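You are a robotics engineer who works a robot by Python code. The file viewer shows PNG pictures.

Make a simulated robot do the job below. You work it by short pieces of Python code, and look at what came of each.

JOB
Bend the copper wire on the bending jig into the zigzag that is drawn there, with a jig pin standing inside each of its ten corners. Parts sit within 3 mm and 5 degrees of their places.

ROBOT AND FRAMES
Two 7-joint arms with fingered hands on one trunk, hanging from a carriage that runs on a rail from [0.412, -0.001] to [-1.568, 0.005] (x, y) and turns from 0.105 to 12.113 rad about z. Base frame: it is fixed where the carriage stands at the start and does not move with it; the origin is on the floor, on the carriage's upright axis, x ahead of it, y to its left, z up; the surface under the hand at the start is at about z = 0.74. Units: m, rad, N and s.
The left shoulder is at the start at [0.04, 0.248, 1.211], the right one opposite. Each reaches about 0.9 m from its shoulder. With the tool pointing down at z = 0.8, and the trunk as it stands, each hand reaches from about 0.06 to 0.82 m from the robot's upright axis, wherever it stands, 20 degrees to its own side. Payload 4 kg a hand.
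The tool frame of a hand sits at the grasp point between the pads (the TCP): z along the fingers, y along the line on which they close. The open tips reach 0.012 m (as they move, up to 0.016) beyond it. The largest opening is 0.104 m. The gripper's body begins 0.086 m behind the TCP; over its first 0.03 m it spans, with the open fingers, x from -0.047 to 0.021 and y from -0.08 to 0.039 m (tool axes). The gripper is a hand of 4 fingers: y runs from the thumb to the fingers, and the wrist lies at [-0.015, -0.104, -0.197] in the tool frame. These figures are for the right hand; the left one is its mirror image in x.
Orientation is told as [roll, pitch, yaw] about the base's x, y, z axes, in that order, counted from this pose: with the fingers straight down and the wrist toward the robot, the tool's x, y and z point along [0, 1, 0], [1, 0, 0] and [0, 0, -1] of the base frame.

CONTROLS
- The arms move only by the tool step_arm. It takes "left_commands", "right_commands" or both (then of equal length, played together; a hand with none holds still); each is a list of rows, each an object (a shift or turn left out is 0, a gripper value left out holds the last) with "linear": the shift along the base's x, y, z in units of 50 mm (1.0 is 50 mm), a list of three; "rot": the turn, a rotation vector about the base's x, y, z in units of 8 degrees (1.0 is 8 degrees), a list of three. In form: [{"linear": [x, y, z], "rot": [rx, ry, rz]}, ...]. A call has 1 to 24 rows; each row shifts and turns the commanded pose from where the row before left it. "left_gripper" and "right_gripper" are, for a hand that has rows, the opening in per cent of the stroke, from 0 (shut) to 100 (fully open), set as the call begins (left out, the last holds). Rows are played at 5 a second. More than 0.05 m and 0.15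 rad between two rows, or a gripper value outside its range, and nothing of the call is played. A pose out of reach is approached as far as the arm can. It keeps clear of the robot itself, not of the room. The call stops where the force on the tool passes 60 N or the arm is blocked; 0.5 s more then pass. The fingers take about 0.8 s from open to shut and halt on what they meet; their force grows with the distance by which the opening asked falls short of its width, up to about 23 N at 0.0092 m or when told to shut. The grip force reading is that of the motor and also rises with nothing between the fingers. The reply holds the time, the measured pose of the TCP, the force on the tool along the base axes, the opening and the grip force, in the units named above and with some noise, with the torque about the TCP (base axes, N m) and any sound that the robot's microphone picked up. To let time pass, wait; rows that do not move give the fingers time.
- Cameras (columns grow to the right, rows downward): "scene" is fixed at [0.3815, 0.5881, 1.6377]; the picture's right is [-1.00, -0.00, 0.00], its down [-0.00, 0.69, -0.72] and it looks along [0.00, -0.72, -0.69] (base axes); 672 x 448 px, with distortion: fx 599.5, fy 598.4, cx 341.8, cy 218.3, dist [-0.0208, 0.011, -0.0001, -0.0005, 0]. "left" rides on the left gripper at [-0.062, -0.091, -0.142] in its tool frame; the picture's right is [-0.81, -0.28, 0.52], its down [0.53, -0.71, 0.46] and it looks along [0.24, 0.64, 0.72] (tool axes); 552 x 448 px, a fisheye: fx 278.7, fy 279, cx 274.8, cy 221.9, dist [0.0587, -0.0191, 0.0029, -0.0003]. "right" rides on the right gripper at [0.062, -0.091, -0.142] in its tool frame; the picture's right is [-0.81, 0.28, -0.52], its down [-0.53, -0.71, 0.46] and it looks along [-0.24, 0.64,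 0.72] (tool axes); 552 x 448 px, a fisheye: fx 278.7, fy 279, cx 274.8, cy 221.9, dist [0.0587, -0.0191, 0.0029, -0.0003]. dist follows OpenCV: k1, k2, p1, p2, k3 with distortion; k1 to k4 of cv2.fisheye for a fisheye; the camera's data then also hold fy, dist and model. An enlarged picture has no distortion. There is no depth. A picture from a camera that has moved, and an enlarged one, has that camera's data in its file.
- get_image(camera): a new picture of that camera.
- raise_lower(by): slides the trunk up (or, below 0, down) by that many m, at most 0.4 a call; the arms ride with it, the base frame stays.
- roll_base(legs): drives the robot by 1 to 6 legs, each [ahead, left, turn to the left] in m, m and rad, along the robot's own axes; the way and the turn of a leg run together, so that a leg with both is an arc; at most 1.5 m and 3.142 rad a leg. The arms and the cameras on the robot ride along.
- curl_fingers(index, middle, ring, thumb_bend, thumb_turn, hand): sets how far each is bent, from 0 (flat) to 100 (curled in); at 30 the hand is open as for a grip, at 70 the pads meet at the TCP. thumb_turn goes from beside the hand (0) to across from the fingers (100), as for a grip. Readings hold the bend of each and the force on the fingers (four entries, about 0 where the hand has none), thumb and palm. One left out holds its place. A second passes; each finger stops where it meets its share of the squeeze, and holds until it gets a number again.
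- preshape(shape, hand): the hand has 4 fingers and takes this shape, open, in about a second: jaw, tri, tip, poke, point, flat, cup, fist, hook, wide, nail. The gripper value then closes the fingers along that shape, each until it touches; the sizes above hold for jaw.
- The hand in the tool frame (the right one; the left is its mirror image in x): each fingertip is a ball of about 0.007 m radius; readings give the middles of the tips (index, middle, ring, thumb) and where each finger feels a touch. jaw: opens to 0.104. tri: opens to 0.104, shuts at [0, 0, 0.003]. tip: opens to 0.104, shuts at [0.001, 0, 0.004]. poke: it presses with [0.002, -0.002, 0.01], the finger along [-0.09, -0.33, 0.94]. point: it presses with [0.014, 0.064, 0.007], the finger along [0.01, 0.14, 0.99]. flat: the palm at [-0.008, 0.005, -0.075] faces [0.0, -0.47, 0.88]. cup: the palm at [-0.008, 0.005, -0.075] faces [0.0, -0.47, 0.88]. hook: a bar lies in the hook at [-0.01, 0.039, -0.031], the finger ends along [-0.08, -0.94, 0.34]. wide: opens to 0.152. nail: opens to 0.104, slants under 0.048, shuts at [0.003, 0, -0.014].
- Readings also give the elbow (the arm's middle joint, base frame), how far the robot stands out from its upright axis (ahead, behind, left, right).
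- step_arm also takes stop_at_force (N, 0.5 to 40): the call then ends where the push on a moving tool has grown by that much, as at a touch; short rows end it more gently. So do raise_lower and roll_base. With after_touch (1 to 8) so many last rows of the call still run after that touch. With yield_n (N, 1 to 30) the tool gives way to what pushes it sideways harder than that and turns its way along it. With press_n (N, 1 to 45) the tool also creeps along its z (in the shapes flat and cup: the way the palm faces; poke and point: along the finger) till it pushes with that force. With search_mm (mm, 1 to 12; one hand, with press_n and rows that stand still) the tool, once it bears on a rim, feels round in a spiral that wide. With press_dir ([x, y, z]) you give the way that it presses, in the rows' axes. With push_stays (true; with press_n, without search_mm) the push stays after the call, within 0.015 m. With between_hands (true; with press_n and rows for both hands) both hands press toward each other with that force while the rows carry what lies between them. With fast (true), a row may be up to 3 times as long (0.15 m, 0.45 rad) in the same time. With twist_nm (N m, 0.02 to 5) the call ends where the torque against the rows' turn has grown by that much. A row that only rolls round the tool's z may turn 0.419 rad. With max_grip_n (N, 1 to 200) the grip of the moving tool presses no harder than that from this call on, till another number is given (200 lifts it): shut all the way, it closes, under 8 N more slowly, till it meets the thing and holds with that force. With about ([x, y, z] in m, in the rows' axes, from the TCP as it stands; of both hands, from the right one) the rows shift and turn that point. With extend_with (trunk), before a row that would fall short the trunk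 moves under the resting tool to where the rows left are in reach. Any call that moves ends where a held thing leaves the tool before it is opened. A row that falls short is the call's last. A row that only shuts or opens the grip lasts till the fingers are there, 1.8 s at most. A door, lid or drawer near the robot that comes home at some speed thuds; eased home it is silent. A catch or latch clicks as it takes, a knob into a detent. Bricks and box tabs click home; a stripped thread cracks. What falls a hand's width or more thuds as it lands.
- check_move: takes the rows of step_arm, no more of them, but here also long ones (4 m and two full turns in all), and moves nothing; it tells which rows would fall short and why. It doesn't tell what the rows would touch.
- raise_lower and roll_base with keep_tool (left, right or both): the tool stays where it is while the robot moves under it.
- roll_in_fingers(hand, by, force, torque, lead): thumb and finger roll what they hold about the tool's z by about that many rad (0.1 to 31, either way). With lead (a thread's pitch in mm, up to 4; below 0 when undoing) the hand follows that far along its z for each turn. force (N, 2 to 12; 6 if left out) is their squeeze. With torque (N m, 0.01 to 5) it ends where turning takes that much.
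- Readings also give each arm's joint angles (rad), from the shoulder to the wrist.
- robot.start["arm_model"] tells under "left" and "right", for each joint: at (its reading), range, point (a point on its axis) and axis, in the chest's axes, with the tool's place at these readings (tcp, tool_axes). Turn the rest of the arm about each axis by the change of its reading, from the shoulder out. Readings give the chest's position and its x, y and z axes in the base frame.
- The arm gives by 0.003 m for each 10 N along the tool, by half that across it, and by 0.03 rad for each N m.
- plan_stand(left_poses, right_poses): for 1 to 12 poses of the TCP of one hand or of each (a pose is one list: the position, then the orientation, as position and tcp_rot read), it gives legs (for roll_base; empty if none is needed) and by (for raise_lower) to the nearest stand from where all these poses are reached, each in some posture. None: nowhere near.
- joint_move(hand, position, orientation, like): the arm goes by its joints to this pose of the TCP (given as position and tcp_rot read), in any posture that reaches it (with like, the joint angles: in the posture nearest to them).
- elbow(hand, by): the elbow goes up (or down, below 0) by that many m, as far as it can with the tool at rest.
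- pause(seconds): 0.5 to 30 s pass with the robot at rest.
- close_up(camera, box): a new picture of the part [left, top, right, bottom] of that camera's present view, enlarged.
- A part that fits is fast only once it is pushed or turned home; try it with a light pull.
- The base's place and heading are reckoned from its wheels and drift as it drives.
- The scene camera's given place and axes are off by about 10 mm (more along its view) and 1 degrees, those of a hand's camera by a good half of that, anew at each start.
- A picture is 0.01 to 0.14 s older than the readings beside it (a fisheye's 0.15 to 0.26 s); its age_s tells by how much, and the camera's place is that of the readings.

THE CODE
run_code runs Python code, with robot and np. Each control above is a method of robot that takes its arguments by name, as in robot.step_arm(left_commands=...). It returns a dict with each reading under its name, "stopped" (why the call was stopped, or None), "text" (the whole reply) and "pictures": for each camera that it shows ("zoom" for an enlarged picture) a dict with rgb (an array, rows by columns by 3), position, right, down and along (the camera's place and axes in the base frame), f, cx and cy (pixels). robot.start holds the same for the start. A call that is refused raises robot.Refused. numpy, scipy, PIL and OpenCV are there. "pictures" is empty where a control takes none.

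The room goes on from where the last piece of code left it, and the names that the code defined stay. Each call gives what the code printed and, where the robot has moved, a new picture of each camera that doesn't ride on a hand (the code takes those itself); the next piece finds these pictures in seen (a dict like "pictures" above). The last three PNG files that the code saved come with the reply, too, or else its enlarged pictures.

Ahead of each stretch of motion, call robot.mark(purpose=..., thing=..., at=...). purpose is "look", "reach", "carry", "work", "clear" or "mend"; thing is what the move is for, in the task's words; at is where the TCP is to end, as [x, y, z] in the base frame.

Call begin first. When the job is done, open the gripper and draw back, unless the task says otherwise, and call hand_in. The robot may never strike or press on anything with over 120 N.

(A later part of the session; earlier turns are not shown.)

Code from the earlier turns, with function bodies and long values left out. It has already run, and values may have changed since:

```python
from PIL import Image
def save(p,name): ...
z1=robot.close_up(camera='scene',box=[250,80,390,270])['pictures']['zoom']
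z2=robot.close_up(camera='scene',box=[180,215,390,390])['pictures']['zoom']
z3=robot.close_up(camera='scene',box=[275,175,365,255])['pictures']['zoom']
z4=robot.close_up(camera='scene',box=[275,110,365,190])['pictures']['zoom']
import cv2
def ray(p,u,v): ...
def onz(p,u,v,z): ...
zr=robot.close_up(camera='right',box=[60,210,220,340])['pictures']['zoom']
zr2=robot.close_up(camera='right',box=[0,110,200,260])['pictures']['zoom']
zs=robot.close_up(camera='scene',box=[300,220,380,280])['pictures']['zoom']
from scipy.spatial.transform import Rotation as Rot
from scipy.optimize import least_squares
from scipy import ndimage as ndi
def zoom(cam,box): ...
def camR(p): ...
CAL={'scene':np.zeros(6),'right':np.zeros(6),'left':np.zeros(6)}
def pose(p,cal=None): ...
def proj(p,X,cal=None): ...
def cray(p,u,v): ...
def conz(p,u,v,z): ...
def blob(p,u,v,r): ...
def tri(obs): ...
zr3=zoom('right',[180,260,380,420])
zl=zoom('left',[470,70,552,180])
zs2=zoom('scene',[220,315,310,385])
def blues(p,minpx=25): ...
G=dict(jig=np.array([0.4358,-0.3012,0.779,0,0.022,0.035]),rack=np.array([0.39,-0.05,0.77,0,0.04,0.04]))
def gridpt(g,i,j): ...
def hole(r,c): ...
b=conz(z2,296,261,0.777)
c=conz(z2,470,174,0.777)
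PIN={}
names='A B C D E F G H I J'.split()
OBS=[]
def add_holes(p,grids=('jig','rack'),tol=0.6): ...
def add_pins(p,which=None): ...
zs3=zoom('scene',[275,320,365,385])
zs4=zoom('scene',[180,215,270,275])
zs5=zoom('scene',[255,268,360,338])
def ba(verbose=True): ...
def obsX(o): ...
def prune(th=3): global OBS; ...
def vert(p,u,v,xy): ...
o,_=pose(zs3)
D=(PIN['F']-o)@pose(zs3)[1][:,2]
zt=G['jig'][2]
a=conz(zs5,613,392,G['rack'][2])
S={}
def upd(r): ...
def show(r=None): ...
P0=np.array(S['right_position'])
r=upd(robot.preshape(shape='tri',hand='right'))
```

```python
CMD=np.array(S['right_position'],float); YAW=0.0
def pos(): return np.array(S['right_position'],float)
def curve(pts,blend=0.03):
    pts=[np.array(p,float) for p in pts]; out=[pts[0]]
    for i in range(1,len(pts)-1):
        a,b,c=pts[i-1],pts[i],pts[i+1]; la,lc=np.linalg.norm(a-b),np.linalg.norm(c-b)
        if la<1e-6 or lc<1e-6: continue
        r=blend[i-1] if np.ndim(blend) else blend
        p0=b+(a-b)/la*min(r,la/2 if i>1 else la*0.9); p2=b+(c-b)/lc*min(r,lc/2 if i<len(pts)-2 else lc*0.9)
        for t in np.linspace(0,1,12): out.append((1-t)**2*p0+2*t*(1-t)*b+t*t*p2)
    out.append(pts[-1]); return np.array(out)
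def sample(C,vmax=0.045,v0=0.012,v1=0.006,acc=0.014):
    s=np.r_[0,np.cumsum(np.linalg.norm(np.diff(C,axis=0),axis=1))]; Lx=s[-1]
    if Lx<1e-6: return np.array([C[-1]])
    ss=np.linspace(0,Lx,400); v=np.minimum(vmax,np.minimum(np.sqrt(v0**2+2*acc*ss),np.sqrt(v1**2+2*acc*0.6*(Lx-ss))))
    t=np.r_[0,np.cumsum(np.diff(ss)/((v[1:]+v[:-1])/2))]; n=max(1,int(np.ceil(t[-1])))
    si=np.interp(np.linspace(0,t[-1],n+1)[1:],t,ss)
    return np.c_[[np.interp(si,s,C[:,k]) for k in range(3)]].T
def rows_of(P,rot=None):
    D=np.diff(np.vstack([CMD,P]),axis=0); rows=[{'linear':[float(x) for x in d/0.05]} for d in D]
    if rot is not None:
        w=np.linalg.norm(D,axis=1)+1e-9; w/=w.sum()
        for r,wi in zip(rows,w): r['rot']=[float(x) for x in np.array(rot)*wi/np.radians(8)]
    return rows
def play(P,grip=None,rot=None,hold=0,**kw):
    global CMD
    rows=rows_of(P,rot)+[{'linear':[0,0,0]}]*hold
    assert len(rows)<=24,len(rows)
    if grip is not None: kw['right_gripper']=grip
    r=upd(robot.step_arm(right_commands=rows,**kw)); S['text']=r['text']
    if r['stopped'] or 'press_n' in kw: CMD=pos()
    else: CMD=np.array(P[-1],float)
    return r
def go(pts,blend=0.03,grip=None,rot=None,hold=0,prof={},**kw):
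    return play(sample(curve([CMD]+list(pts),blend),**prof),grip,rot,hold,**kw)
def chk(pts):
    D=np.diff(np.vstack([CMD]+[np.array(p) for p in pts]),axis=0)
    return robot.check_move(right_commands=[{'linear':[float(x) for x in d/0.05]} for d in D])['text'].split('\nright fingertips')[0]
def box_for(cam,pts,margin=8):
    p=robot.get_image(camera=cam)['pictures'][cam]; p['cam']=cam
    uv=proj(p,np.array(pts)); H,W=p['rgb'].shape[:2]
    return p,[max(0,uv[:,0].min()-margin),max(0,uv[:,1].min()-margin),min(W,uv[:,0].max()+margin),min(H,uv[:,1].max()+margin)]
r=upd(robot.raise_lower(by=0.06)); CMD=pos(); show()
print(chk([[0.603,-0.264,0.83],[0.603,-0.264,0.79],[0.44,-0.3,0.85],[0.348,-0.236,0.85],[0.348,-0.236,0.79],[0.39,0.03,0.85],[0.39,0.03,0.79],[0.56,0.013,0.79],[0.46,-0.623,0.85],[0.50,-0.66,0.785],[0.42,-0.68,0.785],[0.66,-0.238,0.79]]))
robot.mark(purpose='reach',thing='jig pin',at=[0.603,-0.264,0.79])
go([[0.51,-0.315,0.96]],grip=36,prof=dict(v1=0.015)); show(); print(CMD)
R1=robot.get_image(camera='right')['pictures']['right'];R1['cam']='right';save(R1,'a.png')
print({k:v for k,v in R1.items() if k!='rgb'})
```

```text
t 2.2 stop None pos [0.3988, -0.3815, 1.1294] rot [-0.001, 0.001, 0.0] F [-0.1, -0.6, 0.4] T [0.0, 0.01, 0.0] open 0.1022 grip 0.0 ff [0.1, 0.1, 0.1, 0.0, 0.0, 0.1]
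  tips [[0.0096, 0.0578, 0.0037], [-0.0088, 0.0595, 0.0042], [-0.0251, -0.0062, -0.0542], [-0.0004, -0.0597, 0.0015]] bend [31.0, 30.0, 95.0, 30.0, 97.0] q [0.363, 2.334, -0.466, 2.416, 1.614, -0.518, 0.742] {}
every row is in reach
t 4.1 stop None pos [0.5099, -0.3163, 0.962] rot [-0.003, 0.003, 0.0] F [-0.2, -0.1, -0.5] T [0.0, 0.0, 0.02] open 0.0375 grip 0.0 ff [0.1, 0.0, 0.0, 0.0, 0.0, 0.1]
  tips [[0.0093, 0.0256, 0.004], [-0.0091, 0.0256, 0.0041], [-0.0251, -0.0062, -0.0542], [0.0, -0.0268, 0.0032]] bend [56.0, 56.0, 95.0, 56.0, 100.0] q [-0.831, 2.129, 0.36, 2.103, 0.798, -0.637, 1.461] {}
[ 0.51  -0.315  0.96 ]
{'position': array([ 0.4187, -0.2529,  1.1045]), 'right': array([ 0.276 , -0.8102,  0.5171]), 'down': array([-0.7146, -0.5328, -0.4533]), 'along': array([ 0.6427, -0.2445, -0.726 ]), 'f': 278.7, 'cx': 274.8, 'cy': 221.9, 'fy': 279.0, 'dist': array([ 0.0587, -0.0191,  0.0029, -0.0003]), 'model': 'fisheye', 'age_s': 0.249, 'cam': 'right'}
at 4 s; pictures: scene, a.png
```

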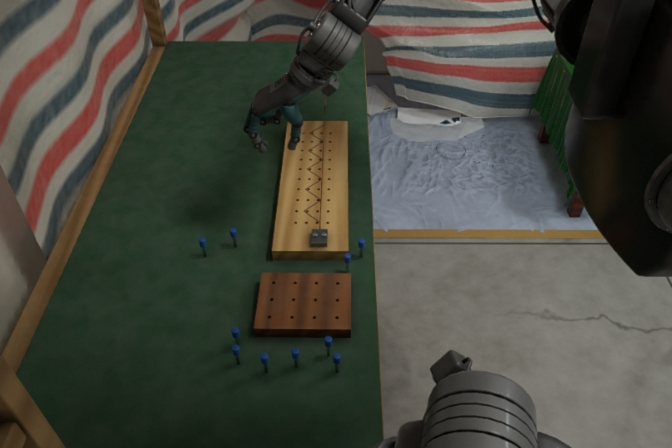

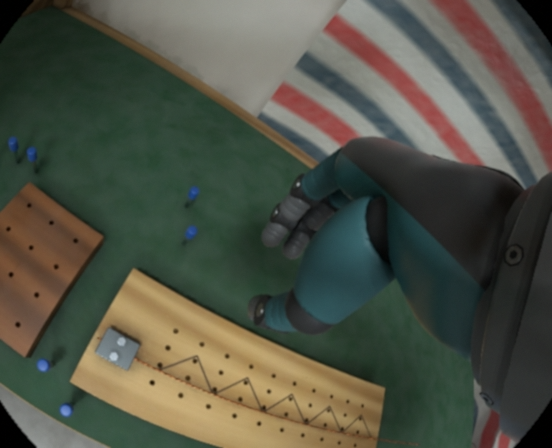

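```python
for i in range(3):
    r=robot.get_image(camera='right'); print(r.get('time_s'),r.get('right_position'),r.get('right_tcp_rot'),r['pictures']['right']['position'],r['pictures']['right']['along'],r['pictures']['right']['age_s'])
za=zoom('right',[130,305,270,445]); zb=zoom('right',[250,340,390,448]); zc=zoom('right',[0,170,110,380]); zd=zoom('right',[150,170,240,260]); ze=zoom('right',[20,345,110,430])
for p in (za,zb,zc): print(add_holes(p))
for p in (zd,ze): print(add_pins(p))
ba(False);prune();ba()
zf=zoom('right',[225,180,345,340]); zg=zoom('scene',[235,100,315,160])
```

```text
None None None [ 0.4187 -0.2529  1.1045] [ 0.6427 -0.2445 -0.726 ] 0.249
None None None [ 0.4187 -0.2529  1.1045] [ 0.6427 -0.2445 -0.726 ] 0.249
None None None [ 0.4187 -0.2529  1.1045] [ 0.6427 -0.2445 -0.726 ] 0.249
13
13
11
2
2
pruned 1
{'scene': array([-0.0106,  0.0065, -0.0159,  0.0057,  0.0067,  0.0072]), 'right': array([ 0.0179,  0.0149,  0.002 , -0.0133,  0.0092,  0.012 ]), 'left': array([-0.0044,  0.0026, -0.0007, -0.0015, -0.0036, -0.0011])}
{'jig': array([ 0.4389, -0.3271,  0.7552, -0.0121,  0.023 ,  0.0368]), 'rack': array([ 0.3963, -0.0765,  0.7509, -0.0187,  0.0417,  0.0417])} sd [0.0056 0.0065 0.0056 0.0013 0.     0.    ]
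{'A': array([ 0.3455, -0.2533,  0.7665]), 'B': array([ 0.375 , -0.2117,  0.7665]), 'C': array([ 0.6116, -0.2862,  0.7665]), 'D': array([ 0.6718, -0.2592,  0.7665]), 'E': array([ 0.4115, -0.0127,  0.7665]), 'F': array([0.3963, 0.0222, 0.7665]), 'G': array([0.4679, 0.0116, 0.7665]), 'H': array([0.5201, 0.0213, 0.7665]), 'I': array([0.5712, 0.0042, 0.7665]), 'J': array([ 0.5764, -0.0327,  0.7665])}
scene 13 rms 0.32 max 0.58
scene 15 rms 0.21 max 0.68
scene 12 rms 0.17 max 0.52
right 18 rms 0.54 max 0.92
right 28 rms 0.58 max 1.41
right 13 rms 0.91 max 2.64
scene 2 rms 0.38 max 0.50
scene 4 rms 0.38 max 0.60
scene 3 rms 0.07 max 0.15
scene 2 rms 0.37 max 0.63
left 4 rms 0.19 max 0.31
right 13 rms 0.24 max 0.57
right 13 rms 0.83 max 1.96
right 11 rms 1.29 max 2.15
right 2 rms 0.80 max 1.25
right 1 rms 2.26 max 3.19
at 4 s; pictures: 040_zoom.png, 041_zoom.png, 042_zoom.png
```

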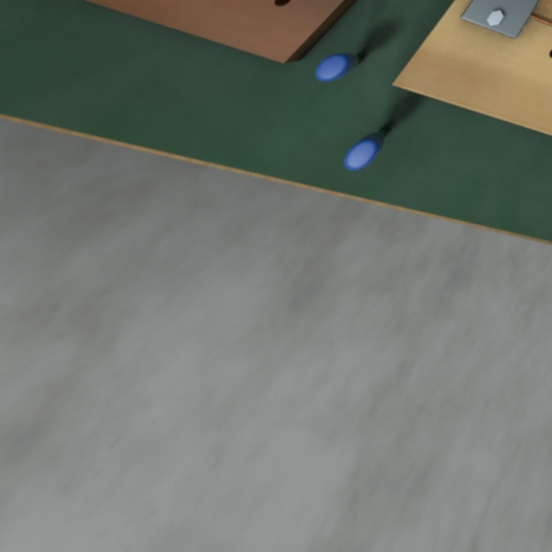

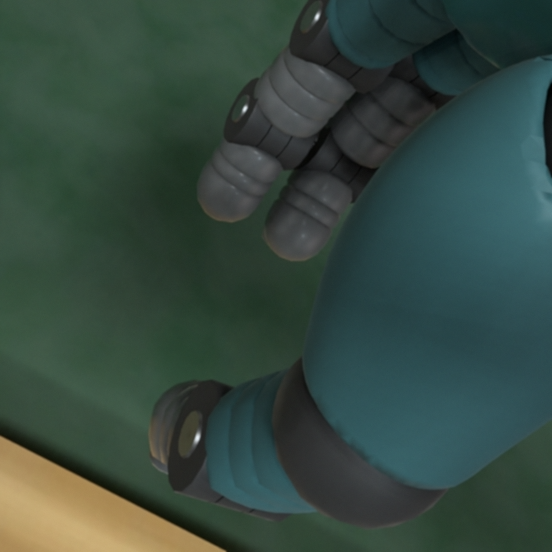

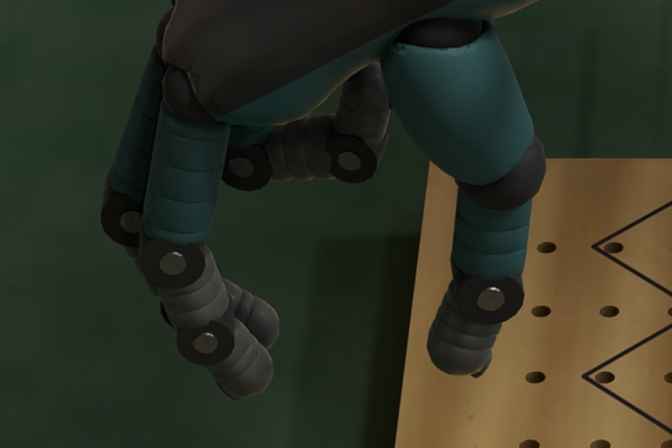

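```python
old=[o for o in OBS if any(o[0] is p for p in (za,zb,zc,zd,ze))]
OBS=[o for o in OBS if not any(o[0] is p for p in (za,zb,zc,zd,ze))]
ba(False)
r=upd(robot.pause(seconds=0.5)); show()
za2=zoom('right',[130,305,270,445])
print(za['position'],za2['position'],za['along'],za2['along'],za2['age_s'])
for o in old[:5]:
    print(o[2],blob(za2,*o[2],14),proj(za2,obsX(o)))
save(za,'a.png');save(za2,'b.png')
```

```text
t 4.6 stop None pos [0.5096, -0.3164, 0.9623] rot [-0.001, 0.001, 0.0] F [-0.1, 1.1, 0.5] T [0.01, 0.0, 0.0] open 0.0375 grip 0.0 ff [0.1, 0.1, 0.1, 0.0, 0.0, 0.0]
  tips [[0.0093, 0.0256, 0.004], [-0.0091, 0.0256, 0.0041], [-0.0251, -0.0062, -0.0542], [0.0, -0.0268, 0.0032]] bend [56.0, 56.0, 95.0, 56.0, 100.0] q [-0.829, 2.126, 0.358, 2.105, 0.794, -0.637, 1.461] {}
[ 0.4187 -0.2529  1.1045] [ 0.4182 -0.2532  1.1047] [ 0.6427 -0.2445 -0.726 ] [ 0.6441 -0.2437 -0.7251] 0.227
[261.6929  83.16  ] [262.6625  95.718 ] [[261.4364  96.6741]]
[233.8479 136.4735] [234.2703 150.8719] [[233.2207 151.6381]]
[169.3177 259.9099] [168.2258 279.3237] [[167.3068 280.0381]]
[333.8096 116.6119] [336.459  129.4762] [[335.05   130.2576]]
[255.8567 292.9526] [257.0855 312.5192] [[256.0863 312.8011]]
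at 5 s; pictures: scene, a.png, b.png
```

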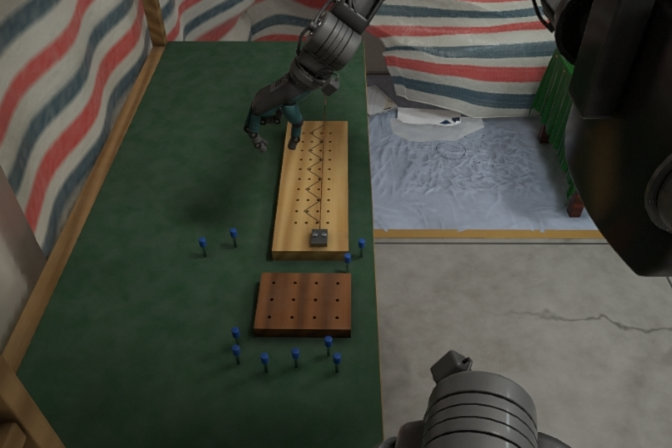

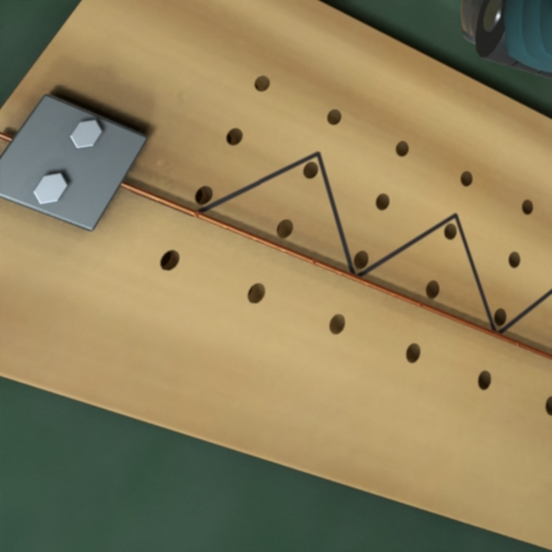

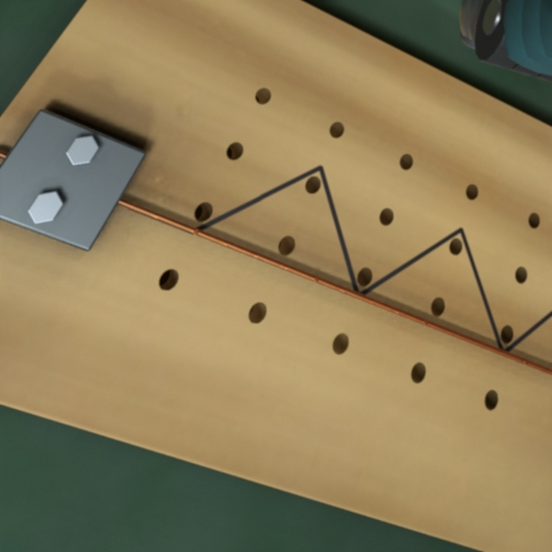

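```python
zb=zoom('right',[250,340,390,448]); zc=zoom('right',[0,170,110,380]); zd=zoom('right',[150,170,240,260])
for p in (za2,zb,zc): print(add_holes(p))
print(add_pins(zd))
ba(False);prune();ba()
R0=np.array([[0,1,0],[1,0,0],[0,0,-1.]]).T
def toolR(): return Rot.from_euler('xyz',S['right_tcp_rot']).as_matrix()@R0
def tips(): return pos()+np.array(S['right_fingertips'])@toolR().T
def overlay(p,balls=(),pts=(),lines=(),name=None):
    im=np.ascontiguousarray(np.asarray(p['rgb']).astype(np.uint8)).copy(); o,Rm=pose(p)
    for X,rad in balls:
        d=(X-o)/np.linalg.norm(X-o); a=np.cross(d,[0.3,0.2,1]);a/=np.linalg.norm(a);b=np.cross(d,a)
        t=np.linspace(0,2*np.pi,40)[:,None]; uv=proj(p,X+rad*(np.cos(t)*a+np.sin(t)*b))
        cv2.polylines(im,[np.round(uv*16).astype(np.int32)],True,(255,255,0),1,cv2.LINE_AA,4)
    for X in pts:
        uv=proj(p,X)[0]; cv2.drawMarker(im,(int(round(uv[0])),int(round(uv[1]))),(255,0,0),cv2.MARKER_CROSS,9,1)
    for Ln in lines:
        cv2.polylines(im,[np.round(proj(p,np.array(Ln))*16).astype(np.int32)],False,(0,255,255),1,cv2.LINE_AA,4)
    if name: Image.fromarray(im).save(name)
    return im
zf=zoom('right',[225,180,345,340]); zg=zoom('scene',[235,100,315,160])
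T=tips()
overlay(zf,[(T[i],0.007) for i in (0,1,3)],name='a.png');overlay(zg,[(T[i],0.007) for i in (0,1,3)],name='b.png');
```

```text
13
15
11
2
pruned 0
{'scene': array([-0.0049,  0.0055,  0.0102,  0.004 ,  0.0013,  0.001 ]), 'right': array([ 0.0001,  0.002 , -0.0002, -0.0045,  0.0074,  0.0082]), 'left': array([-0.0018, -0.0009, -0.0039, -0.0054, -0.0022, -0.0087])}
{'jig': array([ 0.4378, -0.3045,  0.7748, -0.004 ,  0.022 ,  0.0351]), 'rack': array([ 0.3951, -0.0653,  0.7708, -0.0096,  0.0399,  0.0399])} sd [0.0038 0.0033 0.0042 0.0011 0.     0.    ]
{'A': array([ 0.3479, -0.2348,  0.7858]), 'B': array([ 0.3758, -0.1949,  0.7858]), 'C': array([ 0.6027, -0.264 ,  0.7858]), 'D': array([ 0.66  , -0.2376,  0.7858]), 'E': array([ 0.4091, -0.0042,  0.7858]), 'F': array([0.3943, 0.0291, 0.7858]), 'G': array([0.4629, 0.0195, 0.7858]), 'H': array([0.5128, 0.0293, 0.7858]), 'I': array([0.5618, 0.0134, 0.7858]), 'J': array([ 0.567 , -0.0219,  0.7858])}
scene 13 rms 0.31 max 0.53
scene 15 rms 0.20 max 0.65
scene 12 rms 0.24 max 0.60
right 18 rms 0.48 max 1.17
right 28 rms 0.52 max 1.12
right 13 rms 0.79 max 2.43
scene 2 rms 0.50 max 0.76
scene 4 rms 0.41 max 0.55
scene 3 rms 0.08 max 0.20
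scene 2 rms 0.52 max 0.73
left 4 rms 0.17 max 0.36
right 13 rms 0.23 max 0.47
right 15 rms 0.76 max 2.88
right 11 rms 0.94 max 2.10
right 2 rms 0.86 max 1.21
at 5 s; pictures: a.png, b.png
```

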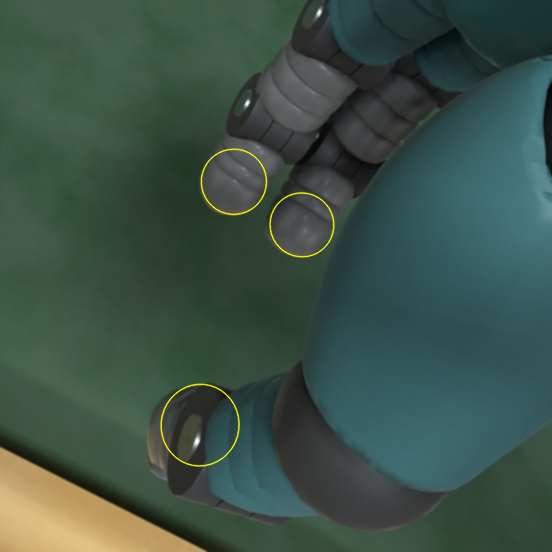

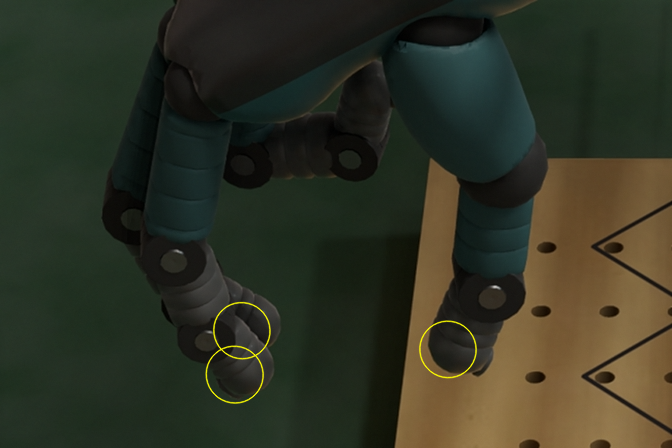

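```python
def vkey(p): return tuple(np.round(p['position'],4)) if p['cam']=='right' else None
VOFF={}
def obsX(o): return PIN[o[1][1]] if o[1][0]=='pin' else (o[1][1] if o[1][0]=='tip' else gridpt(G[o[1][0]],*o[1][1:]))
def pose(p,cal=None):
    c=(CAL[p['cam']]+VOFF.get(vkey(p),0)) if cal is None else cal
    R0_=camR(p); return np.array(p['position'],float)+R0_@c[:3], R0_@Rot.from_rotvec(c[3:]).as_matrix()
def ba(verbose=True):
    pk=list(PIN); pics={}
    for o in OBS: pics.setdefault((id(o[0]),o[1][0]=='tip'),[]).append(o)
    vk=sorted({vkey(o[0]) for o in OBS if o[0]['cam']=='right' and o[1][0]!='tip'})
    n0=31+2*len(pk)
    x0=np.r_[CAL['scene'],CAL['right'],CAL['left'],G['jig'],G['rack'],np.concatenate([PIN[k][:2] for k in pk]),np.mean([PIN[k][2] for k in pk]),np.concatenate([VOFF.get(k,np.zeros(6)) for k in vk])]
    def un(x):
        return dict(scene=x[:6],right=x[6:12],left=x[12:18]),dict(jig=x[18:24],rack=x[24:30]),{k:np.r_[x[30+2*i:32+2*i],x[n0-1]] for i,k in enumerate(pk)},{k:x[n0+6*i:n0+6*i+6] for i,k in enumerate(vk)}
    def f(x):
        cal,g,pin,vo=un(x); r=[]
        for (_,istip),ol in pics.items():
            p=ol[0][0]
            X=np.array([pin[o[1][1]] if o[1][0]=='pin' else o[1][1] if o[1][0]=='tip' else gridpt(g[o[1][0]],*o[1][1:]) for o in ol])
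            c=cal[p['cam']]+(vo[vkey(p)] if p['cam']=='right' and not istip else 0)
            r.append(((proj(p,X,c)-np.array([o[2] for o in ol]))/np.array([o[3] for o in ol])[:,None]).ravel())
        r+= [cal['scene']/[.007,.007,.012,.012,.012,.012],cal['right']/[.004,.004,.006,.007,.007,.007],cal['left']/[.004,.004,.006,.007,.007,.007]]
        r+= [v/[.0006,.0006,.0006,.0015,.0015,.0015] for v in vo.values()]
        return np.concatenate(r)
    s=least_squares(f,x0,loss='soft_l1',x_scale=0.001)
    cal,g,pin,vo=un(s.x); CAL.update(cal);G.update(g);PIN.update(pin);VOFF.update(vo)
    sd=np.sqrt(np.diag(np.linalg.pinv(s.jac.T@s.jac)))
    if verbose:
        print(CAL);print(G,'sd',sd[18:24]);print(PIN);print([v*1000 for v in vo.values()])
        i=0;out=[]
        for ol in pics.values():
            r=s.fun[i:i+2*len(ol)];i+=2*len(ol); out.append('%s%d:%.2f'%(ol[0][0]['cam'][0],len(ol),np.sqrt((r**2).mean())))
        print(' '.join(out))
for i,uv in ((0,(233,182)),(1,(301,225))): OBS.append((zf,('tip',T[i].copy()),np.array(uv,float),2.0))
for i,uv in ((0,(244,370)),(1,(252,321)),(3,(457,346))): OBS.append((zg,('tip',T[i].copy()),np.array(uv,float),4.0))
ba()
zg2=zoom('scene',[248,132,308,160]); overlay(zg2,[(T[i],0.007) for i in (0,1,3)],name='b.png');save(zg2,'a.png')
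```

```text
{'scene': array([-0.0037,  0.0081,  0.0141,  0.0055, -0.0016, -0.0013]), 'right': array([ 0.0007,  0.0018,  0.0041, -0.0058,  0.0058,  0.0034]), 'left': array([-0.0003, -0.0016, -0.0021, -0.0075, -0.0019, -0.0083])}
{'jig': array([ 0.4402, -0.3067,  0.7714,  0.0002,  0.022 ,  0.0352]), 'rack': array([ 0.3967, -0.0675,  0.7675, -0.0066,  0.0399,  0.0399])} sd [0.0007 0.0009 0.0014 0.0043 0.0001 0.0002]
{'A': array([ 0.3501, -0.237 ,  0.7824]), 'B': array([ 0.3779, -0.197 ,  0.7824]), 'C': array([ 0.6051, -0.2656,  0.7824]), 'D': array([ 0.6622, -0.239 ,  0.7824]), 'E': array([ 0.4105, -0.0063,  0.7824]), 'F': array([0.3956, 0.0269, 0.7824]), 'G': array([0.4642, 0.0176, 0.7824]), 'H': array([0.5142, 0.0275, 0.7824]), 'I': array([0.5633, 0.0117, 0.7824]), 'J': array([ 0.5685, -0.0237,  0.7824])}
[array([ 0.4848, -0.5739, -0.3003, -0.3162,  1.0141,  1.0203]), array([-0.0907,  0.1218,  0.4292,  0.5537, -0.3272, -0.8633])]
s13:0.10 s15:0.12 s12:0.12 r18:0.27 r28:0.32 r13:0.25 s2:0.39 s4:0.10 s3:0.08 s2:0.28 l4:0.18 r13:0.18 r15:0.39 r11:0.19 r2:0.15 r2:0.38 s3:0.58
at 5 s; pictures: b.png, a.png
```

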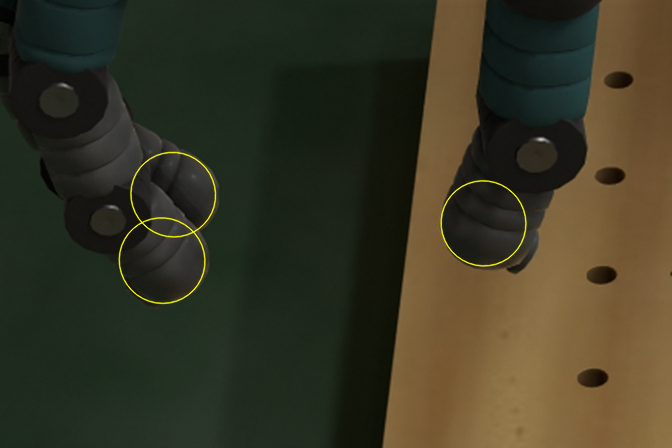

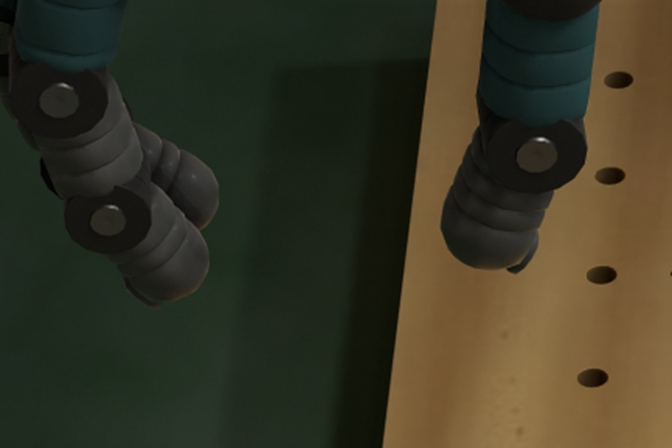

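```python
def sync():
    global CMD; CMD=pos()
GOFF=np.array([-0.0012,0,0.005])
sync()
tg=PIN['C']+GOFF
robot.mark(purpose='reach',thing='jig pin',at=list(tg))
go([tg+[0,0,0.07],tg+[0,0,0.028]],blend=0.05,grip=32,hold=2); show(); print(CMD)
def view(cam,pts,margin=8,minsz=60):
    p,b=box_for(cam,pts,margin); H,W=p['rgb'].shape[:2]
    for k,lim in ((0,W),(1,H)):
        if b[k+2]-b[k]<minsz:
            c=np.clip((b[k]+b[k+2])/2,minsz/2,lim-minsz/2); b[k],b[k+2]=c-minsz/2,c+minsz/2
    return zoom(cam,b)
T=tips()
h=view('right',[PIN['C'],PIN['D'],T[0],T[1],T[3]],25); s=view('scene',[PIN['C']-[0,0,0.04],T[0],T[1],T[3]],10,45)
overlay(h,[(T[i],0.007) for i in (0,1,3)],[PIN['C'],PIN['D']],name='a.png');overlay(s,[(T[i],0.007) for i in (0,1,3)],[PIN['C']],name='b.png')
print([ (b[:2]) for b in blues(h)],proj(h,[PIN['C'],PIN['D']]))
full=robot.get_image(camera='right')['pictures']['right'];save(full,'c.png')
```

```text
t 6.0 stop None pos [0.5835, -0.276, 0.8777] rot [-0.001, 0.001, 0.0] F [0.5, -0.4, 0.7] T [0.02, 0.02, 0.01] open 0.0333 grip 0.0 ff [0.0, 0.0, 0.1, 0.0, 0.1, 0.0]
  tips [[0.0094, 0.0241, 0.0048], [-0.0085, 0.024, 0.0039], [-0.0251, -0.0062, -0.0542], [0.0, -0.0239, 0.0026]] bend [57.0, 57.0, 95.0, 57.0, 100.0] q [-1.155, 2.562, 0.38, 1.745, 0.604, -0.445, 1.943] {}
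[ 0.6039 -0.2656  0.8154]
[(np.float64(150.80470100241962), np.float64(89.99758036640166)), (np.float64(151.4545192861255), np.float64(320.43120322394935))] [[141.8369 327.4648]
 [141.7964  96.2123]]
at 6 s; pictures: scene, a.png, b.png, c.png
```

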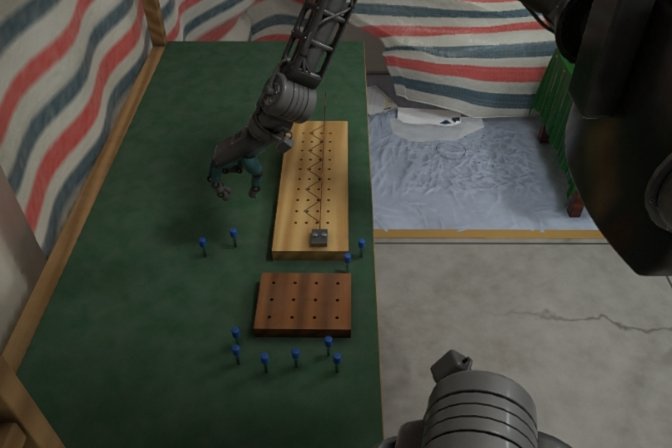

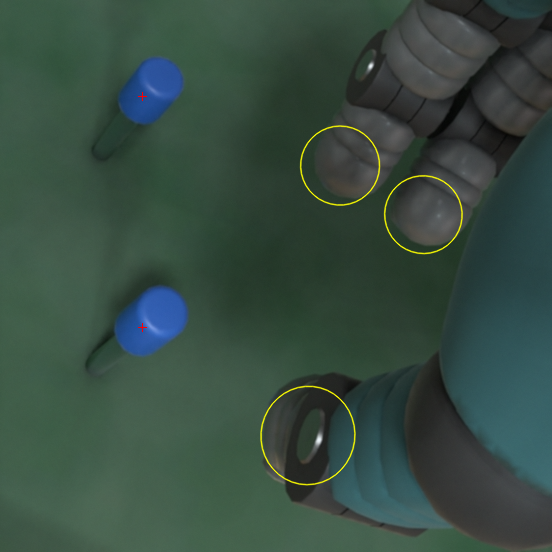

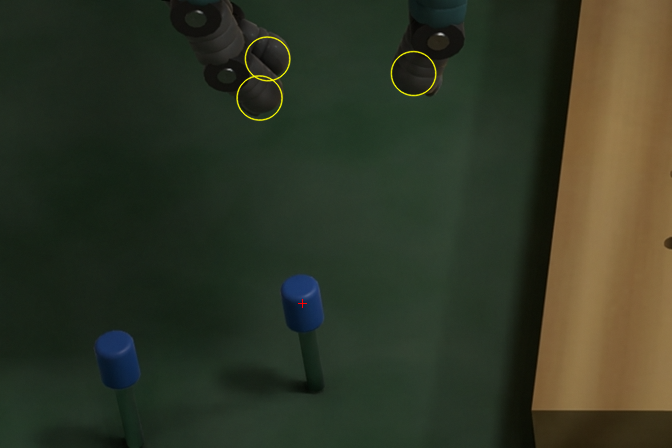

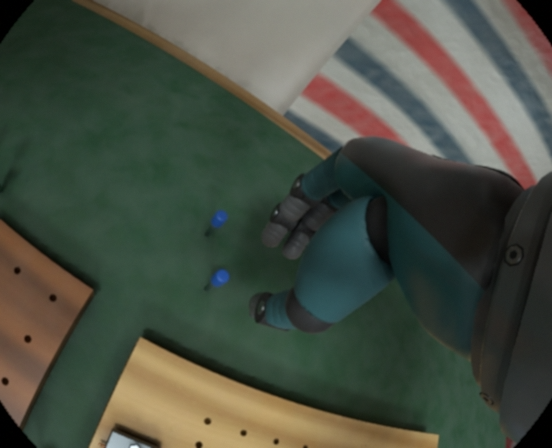

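```python
print(S['text'][:600]); print(S['right_elbow'],S['chest position'])
AM=robot.start['arm_model']['right']; RG=np.array(AM['range'])
def fk(q):
    Rm=np.eye(3);t=np.zeros(3);pts=[]
    for i in range(7):
        p=np.array(AM['point'][i]);Ri=Rot.from_rotvec(np.array(AM['axis'][i])/np.linalg.norm(AM['axis'][i])*(q[i]-AM['at'][i])).as_matrix()
        pts.append(Rm@p+t); t=Rm@(p-Ri@p)+t; Rm=Rm@Ri
    return Rm@np.array(AM['tcp'])+t,Rm@np.array(AM['tool_axes']).T,np.array(pts)
CH=np.array(S['chest position'])
print(fk(S['right_joint angles'])[0]+CH,fk(S['right_joint angles'])[2][3]+CH)
def ik(X,ez,q0,yaw=0):
    Rt=Rot.from_euler('z',yaw).as_matrix()@R0
    def f(q):
        p,Rm,pts=fk(q); return np.r_[(p+CH-X)*10,Rot.from_matrix(Rm@Rt.T).as_rotvec(),(pts[3][2]+CH[2]-ez)*3]
    s=least_squares(f,q0); return s.x,s.cost
for X in ([0.5835,-0.276,0.8777],[0.66,-0.238,0.787],[0.35,-0.237,0.787],[0.35,-0.237,0.84],[0.395,0.027,0.787],[0.563,0.012,0.787],[0.44,-0.307,0.82],[0.46,-0.623,0.8],[0.49,-0.66,0.78]):
    q=np.array(S['right_joint angles']); print(X)
    for ez in (1.40,1.32,1.25,1.18,1.11,1.05):
        qq,c=ik(np.array(X),ez,q)
        if c<1e-6:
            q=qq; print('   ',ez,np.round(q,2),'margin %.2f'%np.min(np.minimum(q-RG[:,0],RG[:,1]-q)),'elbow',np.round(fk(q)[2][3]+CH,2))
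```

```text
time_s: 6.0
left_position: [0.4078, 0.3993, 1.0656]
left_tcp_rot: [0.0, 0.0, 0.0]
left_contact_force: [-0.1, -0.1, 0.6]
left_torque: [-0.02, 0.03, -0.03]
left_opening: 0.1036
left_gripper_force: 0.0
left_shape: jaw
left_bend: [30.0, 30.0, 30.0, 30.0, 97.0]
left_finger forces: [0.0, 0.0, 0.1, 0.1, 0.1, 0.0]
left_fingertips: [[-0.0064, 0.0574, 0.0026], [0.0106, 0.0592, 0.0037], [0.0273, 0.0599, -0.0002], [0.0, -0.0588, 0.0021]]
left_joint angles: [-0.19, 0.827, 0.508, 2.372, 0.916, -1.613, 0.305]
left_elbow: [0.0263, 0.5025, 1.0582]
right_position: [0.5835, -0.276, 0.8777]
right_tcp_rot: [-0.001
[0.3049, -0.4166, 1.3552] [-0.0009, 0.0001, 1.2699]
[ 0.5833 -0.2756  0.8788] [ 0.3047 -0.4163  1.356 ]
[0.5835, -0.276, 0.8777]
    1.32 [-1.27  2.4   0.59  1.74  0.7  -0.55  1.65] margin -0.12 elbow [ 0.29 -0.46  1.32]
    1.25 [-1.6   2.2   1.07  1.74  0.73 -0.73  1.3 ] margin -0.44 elbow [ 0.25 -0.5   1.25]
    1.18 [-2.05  2.14  1.64  1.74  0.68 -0.89  1.05] margin -0.89 elbow [ 0.22 -0.5   1.18]
    1.11 [-2.47  2.23  2.19  1.74  0.6  -1.03  0.82] margin -1.32 elbow [ 0.19 -0.49  1.11]
    1.05 [-2.72  2.41  2.57  1.74  0.49 -1.15  0.59] margin -1.57 elbow [ 0.17 -0.45  1.05]
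[0.66, -0.238, 0.787]
    1.25 [-1.55  2.76  0.56  1.22  0.82 -0.34  1.73] margin -0.40 elbow [ 0.35 -0.35  1.25]
    1.18 [-1.85  2.53  1.19  1.22  0.78 -0.58  1.22] margin -0.70 elbow [ 0.31 -0.41  1.18]
    1.11 [-2.2   2.51  1.79  1.22  0.63 -0.75  0.89] margin -1.05 elbow [ 0.27 -0.42  1.11]
    1.05 [-2.48  2.63  2.3   1.22  0.45 -0.88  0.61] margin -1.33 elbow [ 0.24 -0.39  1.05]
[0.35, -0.237, 0.787]
    1.25 [-1.54  2.29  0.46  2.23 -0.03 -1.05  2.21] margin -0.39 elbow [ 0.26 -0.48  1.25]
    1.18 [-2.1   1.98  1.12  2.23 -0.02 -1.04  1.76] margin -0.95 elbow [ 0.17 -0.53  1.18]
    1.11 [-3.06  2.01  2.17  2.23 -0.02 -1.03  1.34] margin -1.91 elbow [ 0.07 -0.53  1.11]
    1.05 [-3.5   2.29  2.68  2.23 -0.01 -1.03  0.94] margin -2.34 elbow [-0.01 -0.48  1.05]
[0.35, -0.237, 0.84]
    1.32 [-1.25  2.41  0.27  2.37  0.06 -1.04  2.34] margin -0.10 elbow [ 0.28 -0.46  1.32]
    1.25 [-1.54  2.04  0.64  2.37  0.08 -1.07  1.9 ] margin -0.39 elbow [ 0.2  -0.53  1.25]
    1.18 [-2.39  1.86  1.54  2.37  0.09 -1.1   1.54] margin -1.24 elbow [ 0.12 -0.55  1.18]
    1.11 [-3.26  2.02  2.48  2.37  0.09 -1.12  1.18] margin -2.11 elbow [ 0.04 -0.53  1.11]
    1.05 [-3.54  2.31  2.81  2.37  0.08 -1.15  0.84] margin -2.39 elbow [-0.02 -0.48  1.05]
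[0.395, 0.027, 0.787]
    1.32 [-1.3   3.6   0.44  1.83  0.81 -0.84  2.8 ] margin -1.04 elbow [ 0.32 -0.09  1.32]
    1.25 [-1.56  3.2   0.7   1.83  0.65 -1.14  2.41] margin -0.64 elbow [ 0.36 -0.21  1.25]
    1.18 [-1.8   2.98  0.94  1.83  0.49 -1.3   2.14] margin -0.64 elbow [ 0.35 -0.28  1.18]
    1.11 [-2.06  2.84  1.21  1.83  0.31 -1.41  1.88] margin -0.91 elbow [ 0.31 -0.32  1.11]
    1.05 [-2.34  2.78  1.49  1.83  0.13 -1.46  1.63] margin -1.19 elbow [ 0.26 -0.33  1.05]
[0.563, 0.012, 0.787]
    1.25 [-1.56  3.19  0.66  1.37  0.85 -0.75  2.05] margin -0.62 elbow [ 0.36 -0.21  1.25]
    1.18 [-1.81  2.97  1.06  1.37  0.64 -0.96  1.75] margin -0.65 elbow [ 0.35 -0.28  1.18]
    1.11 [-2.08  2.88  1.45  1.37  0.43 -1.1   1.49] margin -0.93 elbow [ 0.32 -0.3   1.11]
    1.05 [-2.34  2.9   1.81  1.37  0.22 -1.18  1.24] margin -1.19 elbow [ 0.27 -0.3   1.05]
[0.44, -0.307, 0.82]
    1.32 [-1.21  2.3   0.26  2.08  0.07 -0.7   2.21] margin -0.06 elbow [ 0.26 -0.49  1.32]
    1.25 [-1.55  1.97  0.75  2.08  0.23 -0.75  1.69] margin -0.40 elbow [ 0.18 -0.54  1.25]
    1.18 [-2.45  1.86  1.76  2.08  0.31 -0.83  1.3 ] margin -1.30 elbow [ 0.12 -0.55  1.18]
    1.11 [-3.13  2.03  2.55  2.08  0.35 -0.92  0.96] margin -1.98 elbow [ 0.07 -0.53  1.11]
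    1.05 [-3.34  2.28  2.87  2.08  0.34 -1.01  0.67] margin -2.18 elbow [ 0.03 -0.49  1.05]
[0.46, -0.623, 0.8]
    1.25 [-1.51  1.76  0.65  1.32 -0.46  0.16  2.18] margin -0.36 elbow [ 0.12 -0.56  1.25]
    1.18 [-3.17  1.81  2.67  1.32 -1.46  0.41  2.79] margin -2.02 elbow [ 0.06 -0.56  1.18]
    1.11 [-3.34  2.08  3.17  1.32 -1.79  0.66  2.76] margin -2.19 elbow [ 0.04 -0.53  1.11]
    1.05 [-3.27  2.33  3.43  1.32 -2.04  0.89  2.65] margin -2.12 elbow [ 0.04 -0.49  1.05]
[0.49, -0.66, 0.78]
    1.25 [-1.52  2.25 -0.04  1.    1.28  0.51  1.12] margin -0.37 elbow [ 0.24 -0.5   1.25]
    1.18 [-1.82  2.75 -0.87  1.    2.22  1.01  1.25] margin -0.66 elbow [ 0.32 -0.39  1.18]
    1.11 [-2.09  2.88 -1.31  1.    2.65  1.19  1.49] margin -0.94 elbow [ 0.3  -0.36  1.11]
    1.05 [-2.38  2.9  -1.73  1.    3.07  1.26  1.75] margin -1.23 elbow [ 0.25 -0.36  1.05]
at 6 s; pictures: none, as the robot has not moved
```

```python
qn=np.array([0.67,0.91,-0.95,1.74,0.6,-1.03,0.82])
for X in ([0.604,-0.266,0.87],[0.66,-0.238,0.787],[0.35,-0.237,0.787],[0.35,-0.237,0.84],[0.395,0.027,0.787],[0.563,0.012,0.787],[0.44,-0.307,0.82],[0.46,-0.623,0.8],[0.49,-0.66,0.78]):
    q=qn.copy(); print(X)
    for ez in (1.17,1.11,1.05,1.0):
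        qq,c=ik(np.array(X),ez,q)
        if c<1e-6:
            q=qq; print('   ',ez,np.round(q,2),'margin %.2f'%np.min(np.minimum(q-RG[:,0],RG[:,1]-q)),'elbow',np.round(fk(q)[2][3]+CH,2))
qc=np.array(S['right_joint angles'])
for ez in (1.17,1.11,1.05):
    qt,c=ik(np.array([0.604,-0.266,0.87]),ez,qn); print(ez,qt)
    for t in np.linspace(0,1,7):
        p,Rm,pts=fk(qc+(qt-qc)*t); print('  ',p+CH,'z axis',Rm[:,2],'elbow',pts[3]+CH)
```

```text
[0.604, -0.266, 0.87]
    1.17 [ 1.08  0.93 -1.48  1.65  0.69 -0.88  1.02] margin 0.86 elbow [ 0.23 -0.49  1.17]
    1.11 [ 0.75  0.86 -1.02  1.65  0.6  -1.01  0.82] margin 0.86 elbow [ 0.21 -0.48  1.11]
    1.05 [ 0.49  0.69 -0.63  1.65  0.48 -1.13  0.59] margin 0.86 elbow [ 0.18 -0.44  1.05]
    1.0 [ 0.34  0.44 -0.31  1.65  0.32 -1.23  0.34] margin 0.78 elbow [ 0.17 -0.38  1.  ]
[0.66, -0.238, 0.787]
    1.17 [ 1.24  0.62 -1.87  1.22  0.76 -0.61  1.17] margin 0.70 elbow [ 0.3  -0.41  1.17]
    1.11 [ 0.94  0.63 -1.36  1.22  0.63 -0.75  0.89] margin 1.03 elbow [ 0.27 -0.42  1.11]
    1.05 [ 0.66  0.51 -0.84  1.22  0.45 -0.88  0.61] margin 0.91 elbow [ 0.24 -0.39  1.05]
    1.0 [ 0.47  0.24 -0.33  1.22  0.2  -0.98  0.25] margin 0.64 elbow [ 0.21 -0.32  1.  ]
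[0.35, -0.237, 0.787]
    1.17 [ 0.91  1.18 -1.88  2.23 -0.02 -1.04  1.7 ] margin 0.28 elbow [ 0.15 -0.54  1.17]
    1.11 [ 0.08  1.13 -0.98  2.23 -0.02 -1.03  1.34] margin 0.28 elbow [ 0.07 -0.53  1.11]
    1.05 [-0.35  0.85 -0.46  2.23 -0.01 -1.03  0.94] margin 0.28 elbow [-0.01 -0.48  1.05]
    1.0 [-0.52  0.46 -0.19  2.23  0.   -1.03  0.49] margin 0.28 elbow [-0.08 -0.39  1.  ]
[0.35, -0.237, 0.84]
    1.17 [ 0.59  1.28 -1.43  2.37  0.09 -1.1   1.49] margin 0.14 elbow [ 0.11 -0.55  1.17]
    1.11 [-0.12  1.12 -0.67  2.37  0.09 -1.12  1.18] margin 0.14 elbow [ 0.04 -0.53  1.11]
    1.05 [-0.4   0.83 -0.33  2.37  0.08 -1.15  0.84] margin 0.14 elbow [-0.02 -0.48  1.05]
    1.0 [-0.51  0.46 -0.14  2.37  0.05 -1.17  0.46] margin 0.14 elbow [-0.08 -0.39  1.  ]
[0.395, 0.027, 0.787]
    1.17 [ 1.31  0.18 -2.16  1.83  0.46 -1.32  2.1 ] margin 0.40 elbow [ 0.35 -0.28  1.17]
    1.11 [ 1.08  0.3  -1.93  1.83  0.31 -1.41  1.88] margin 0.60 elbow [ 0.31 -0.32  1.11]
    1.05 [ 0.8   0.36 -1.65  1.83  0.13 -1.46  1.63] margin 0.55 elbow [ 0.26 -0.33  1.05]
    1.0 [ 0.53  0.34 -1.37  1.83 -0.05 -1.47  1.39] margin 0.54 elbow [ 0.2  -0.33  1.  ]
[0.563, 0.012, 0.787]
    1.17 [ 1.3   0.19 -2.03  1.37  0.61 -0.99  1.72] margin 0.54 elbow [ 0.35 -0.28  1.17]
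    1.11 [ 1.06  0.26 -1.69  1.37  0.43 -1.1   1.49] margin 0.66 elbow [ 0.32 -0.3   1.11]
    1.05 [ 0.8   0.24 -1.33  1.37  0.22 -1.18  1.24] margin 0.64 elbow [ 0.27 -0.3   1.05]
    1.0 [ 0.54  0.12 -0.95  1.37 -0.02 -1.2   0.96] margin 0.53 elbow [ 0.22 -0.26  1.  ]
[0.44, -0.307, 0.82]
    1.17 [ 0.55  1.27 -1.23  2.08  0.32 -0.84  1.25] margin 0.44 elbow [ 0.11 -0.55  1.17]
    1.11 [ 0.01  1.11 -0.59  2.08  0.35 -0.92  0.96] margin 0.44 elbow [ 0.07 -0.53  1.11]
    1.05 [-0.19  0.86 -0.28  2.08  0.34 -1.01  0.67] margin 0.44 elbow [ 0.03 -0.49  1.05]
    1.0 [-0.26  0.59 -0.09  2.08  0.31 -1.09  0.39] margin 0.44 elbow [-0.   -0.43  1.  ]
[0.46, -0.623, 0.8]
    1.17 [-0.1   1.3  -0.36  1.32  1.63 -0.44 -0.34] margin 1.06 elbow [ 0.06 -0.56  1.17]
    1.11 [-0.2   1.06  0.03  1.32  1.35 -0.66 -0.38] margin 0.95 elbow [ 0.04 -0.53  1.11]
    1.05 [-0.13  0.81  0.29  1.32  1.1  -0.89 -0.49] margin 1.02 elbow [ 0.04 -0.49  1.05]
    1.0 [ 0.03  0.54  0.55  1.32  0.82 -1.12 -0.68] margin 0.89 elbow [ 0.07 -0.43  1.  ]
[0.49, -0.66, 0.78]
    1.17 [ 0.57  1.26 -1.12  1.    2.14 -0.42 -0.75] margin 0.72 elbow [ 0.12 -0.55  1.17]
    1.11 [ 0.16  1.06 -0.3   1.    1.57 -0.64 -0.62] margin 0.97 elbow [ 0.09 -0.53  1.11]
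    1.05 [ 0.14  0.78  0.22  1.    1.12 -0.9  -0.71] margin 0.97 elbow [ 0.1  -0.48  1.05]
1.17 [ 1.0837  0.9276 -1.4758  1.6506  0.6895 -0.8819  1.0225]
   [ 0.5833 -0.2756  0.8788] z axis [ 0.0021 -0.0003 -1.    ] elbow [ 0.3047 -0.4163  1.356 ]
   [ 0.5921 -0.5137  0.9819] z axis [ 0.1317 -0.2152 -0.9676] elbow [ 0.2126 -0.4909  1.4011]
   [ 0.5171 -0.6565  1.0018] z axis [ 0.1129 -0.2662 -0.9573] elbow [ 0.1196 -0.544   1.3806]
   [ 0.4616 -0.6758  0.9357] z axis [ 0.0607 -0.161  -0.9851] elbow [ 0.0668 -0.5705  1.3094]
   [ 0.4783 -0.5841  0.856 ] z axis [ 0.0181  0.0003 -0.9998] elbow [ 0.0763 -0.5688  1.2247]
   [ 0.543  -0.4276  0.8305] z axis [-0.0181  0.084  -0.9963] elbow [ 0.1421 -0.5404  1.1688]
   [ 0.604 -0.266  0.87 ] z axis [-0. -0. -1.] elbow [ 0.2341 -0.4895  1.17  ]
1.11 [ 0.7452  0.8558 -1.0194  1.6506  0.6014 -1.0074  0.8176]
   [ 0.5833 -0.2756  0.8788] z axis [ 0.0021 -0.0003 -1.    ] elbow [ 0.3047 -0.4163  1.356 ]
   [ 0.599  -0.4923  0.9731] z axis [ 0.1364 -0.2128 -0.9675] elbow [ 0.2187 -0.492   1.3905]
   [ 0.5381 -0.6317  0.9977] z axis [ 0.1187 -0.2955 -0.948 ] elbow [ 0.1308 -0.5452  1.368 ]
   [ 0.4833 -0.6659  0.9461] z axis [ 0.053  -0.2363 -0.9702] elbow [ 0.0748 -0.5709  1.2984]
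   [ 0.4866 -0.596   0.871 ] z axis [ 0.0011 -0.102  -0.9948] elbow [ 0.0722 -0.5669  1.21  ]
   [ 0.542  -0.4488  0.8362] z axis [-0.0252  0.0035 -0.9997] elbow [ 0.1234 -0.534   1.1378]
   [ 0.604 -0.266  0.87 ] z axis [ 0. -0. -1.] elbow [ 0.2086 -0.4761  1.11  ]
1.05 [ 0.4905  0.6852 -0.6268  1.6506  0.4785 -1.127   0.5907]
   [ 0.5833 -0.2756  0.8788] z axis [ 0.0021 -0.0003 -1.    ] elbow [ 0.3047 -0.4163  1.356 ]
   [ 0.6032 -0.48    0.9677] z axis [ 0.1462 -0.2117 -0.9663] elbow [ 0.2192 -0.4967  1.3796]
   [ 0.5496 -0.6173  0.9923] z axis [ 0.1307 -0.3166 -0.9395] elbow [ 0.1312 -0.5507  1.3488]
   [ 0.495  -0.6583  0.9459] z axis [ 0.0543 -0.2871 -0.9564] elbow [ 0.0723 -0.5724  1.2726]
   [ 0.4907 -0.5987  0.873 ] z axis [-0.0087 -0.1696 -0.9855] elbow [ 0.0632 -0.5595  1.1765]
   [ 0.54   -0.4568  0.8347] z axis [-0.0329 -0.0505 -0.9982] elbow [ 0.1062 -0.5135  1.0929]
   [ 0.604 -0.266  0.87 ] z axis [ 0. -0. -1.] elbow [ 0.1848 -0.4396  1.05  ]
at 6 s; pictures: none, as the robot has not moved
```

```python
qt,c=ik(np.array([0.604,-0.266,0.875]),1.09,qn)
robot.mark(purpose='reach',thing='jig pin',at=list(tg))
try:
    r=upd(robot.joint_move(hand='right',position=[0.604,-0.266,0.875],orientation=[0,0,0],like=[float(x) for x in qt])); show(); print(r['text'][-500:]); sync()
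except robot.Refused as e: print('refused',e)
```

```text
t 11.3 stop None pos [0.6033, -0.2645, 0.8741] rot [-0.002, 0.003, -0.001] F [-0.1, 0.3, 0.6] T [0.0, 0.0, -0.01] open 0.0333 grip 0.1 ff [0.0, 0.0, 0.0, 0.1, 0.0, 0.1]
  tips [[0.0094, 0.0241, 0.0048], [-0.0085, 0.024, 0.0039], [-0.0251, -0.0062, -0.0542], [0.0, -0.0239, 0.0026]] bend [57.0, 57.0, 95.0, 57.0, 100.0] q [0.625, 0.794, -0.836, 1.66, 0.557, -1.075, 0.721] {}
 0.1, 0.0, 0.1]
right_fingertips: [[0.0094, 0.0241, 0.0048], [-0.0085, 0.024, 0.0039], [-0.0251, -0.0062, -0.0542], [0.0, -0.0239, 0.0026]]
right_joint angles: [0.625, 0.794, -0.836, 1.66, 0.557, -1.075, 0.721]
right_elbow: [0.1987, -0.4624, 1.0835]
trunk travel left (down, up): [-0.473, 0.29]
robot x, y, heading: [0.0022, -0.0015, -0.003]
stands out: [0.665, 0.094, 0.576, 0.547]
chest position: [0.0002, 0.0017, 1.271]
chest axes: [[1.0, 0.0, 0.0001], [0.0, 1.0, 0.0001], [-0.0001, -0.0001, 1.0]]
at 11 s; pictures: scene
```

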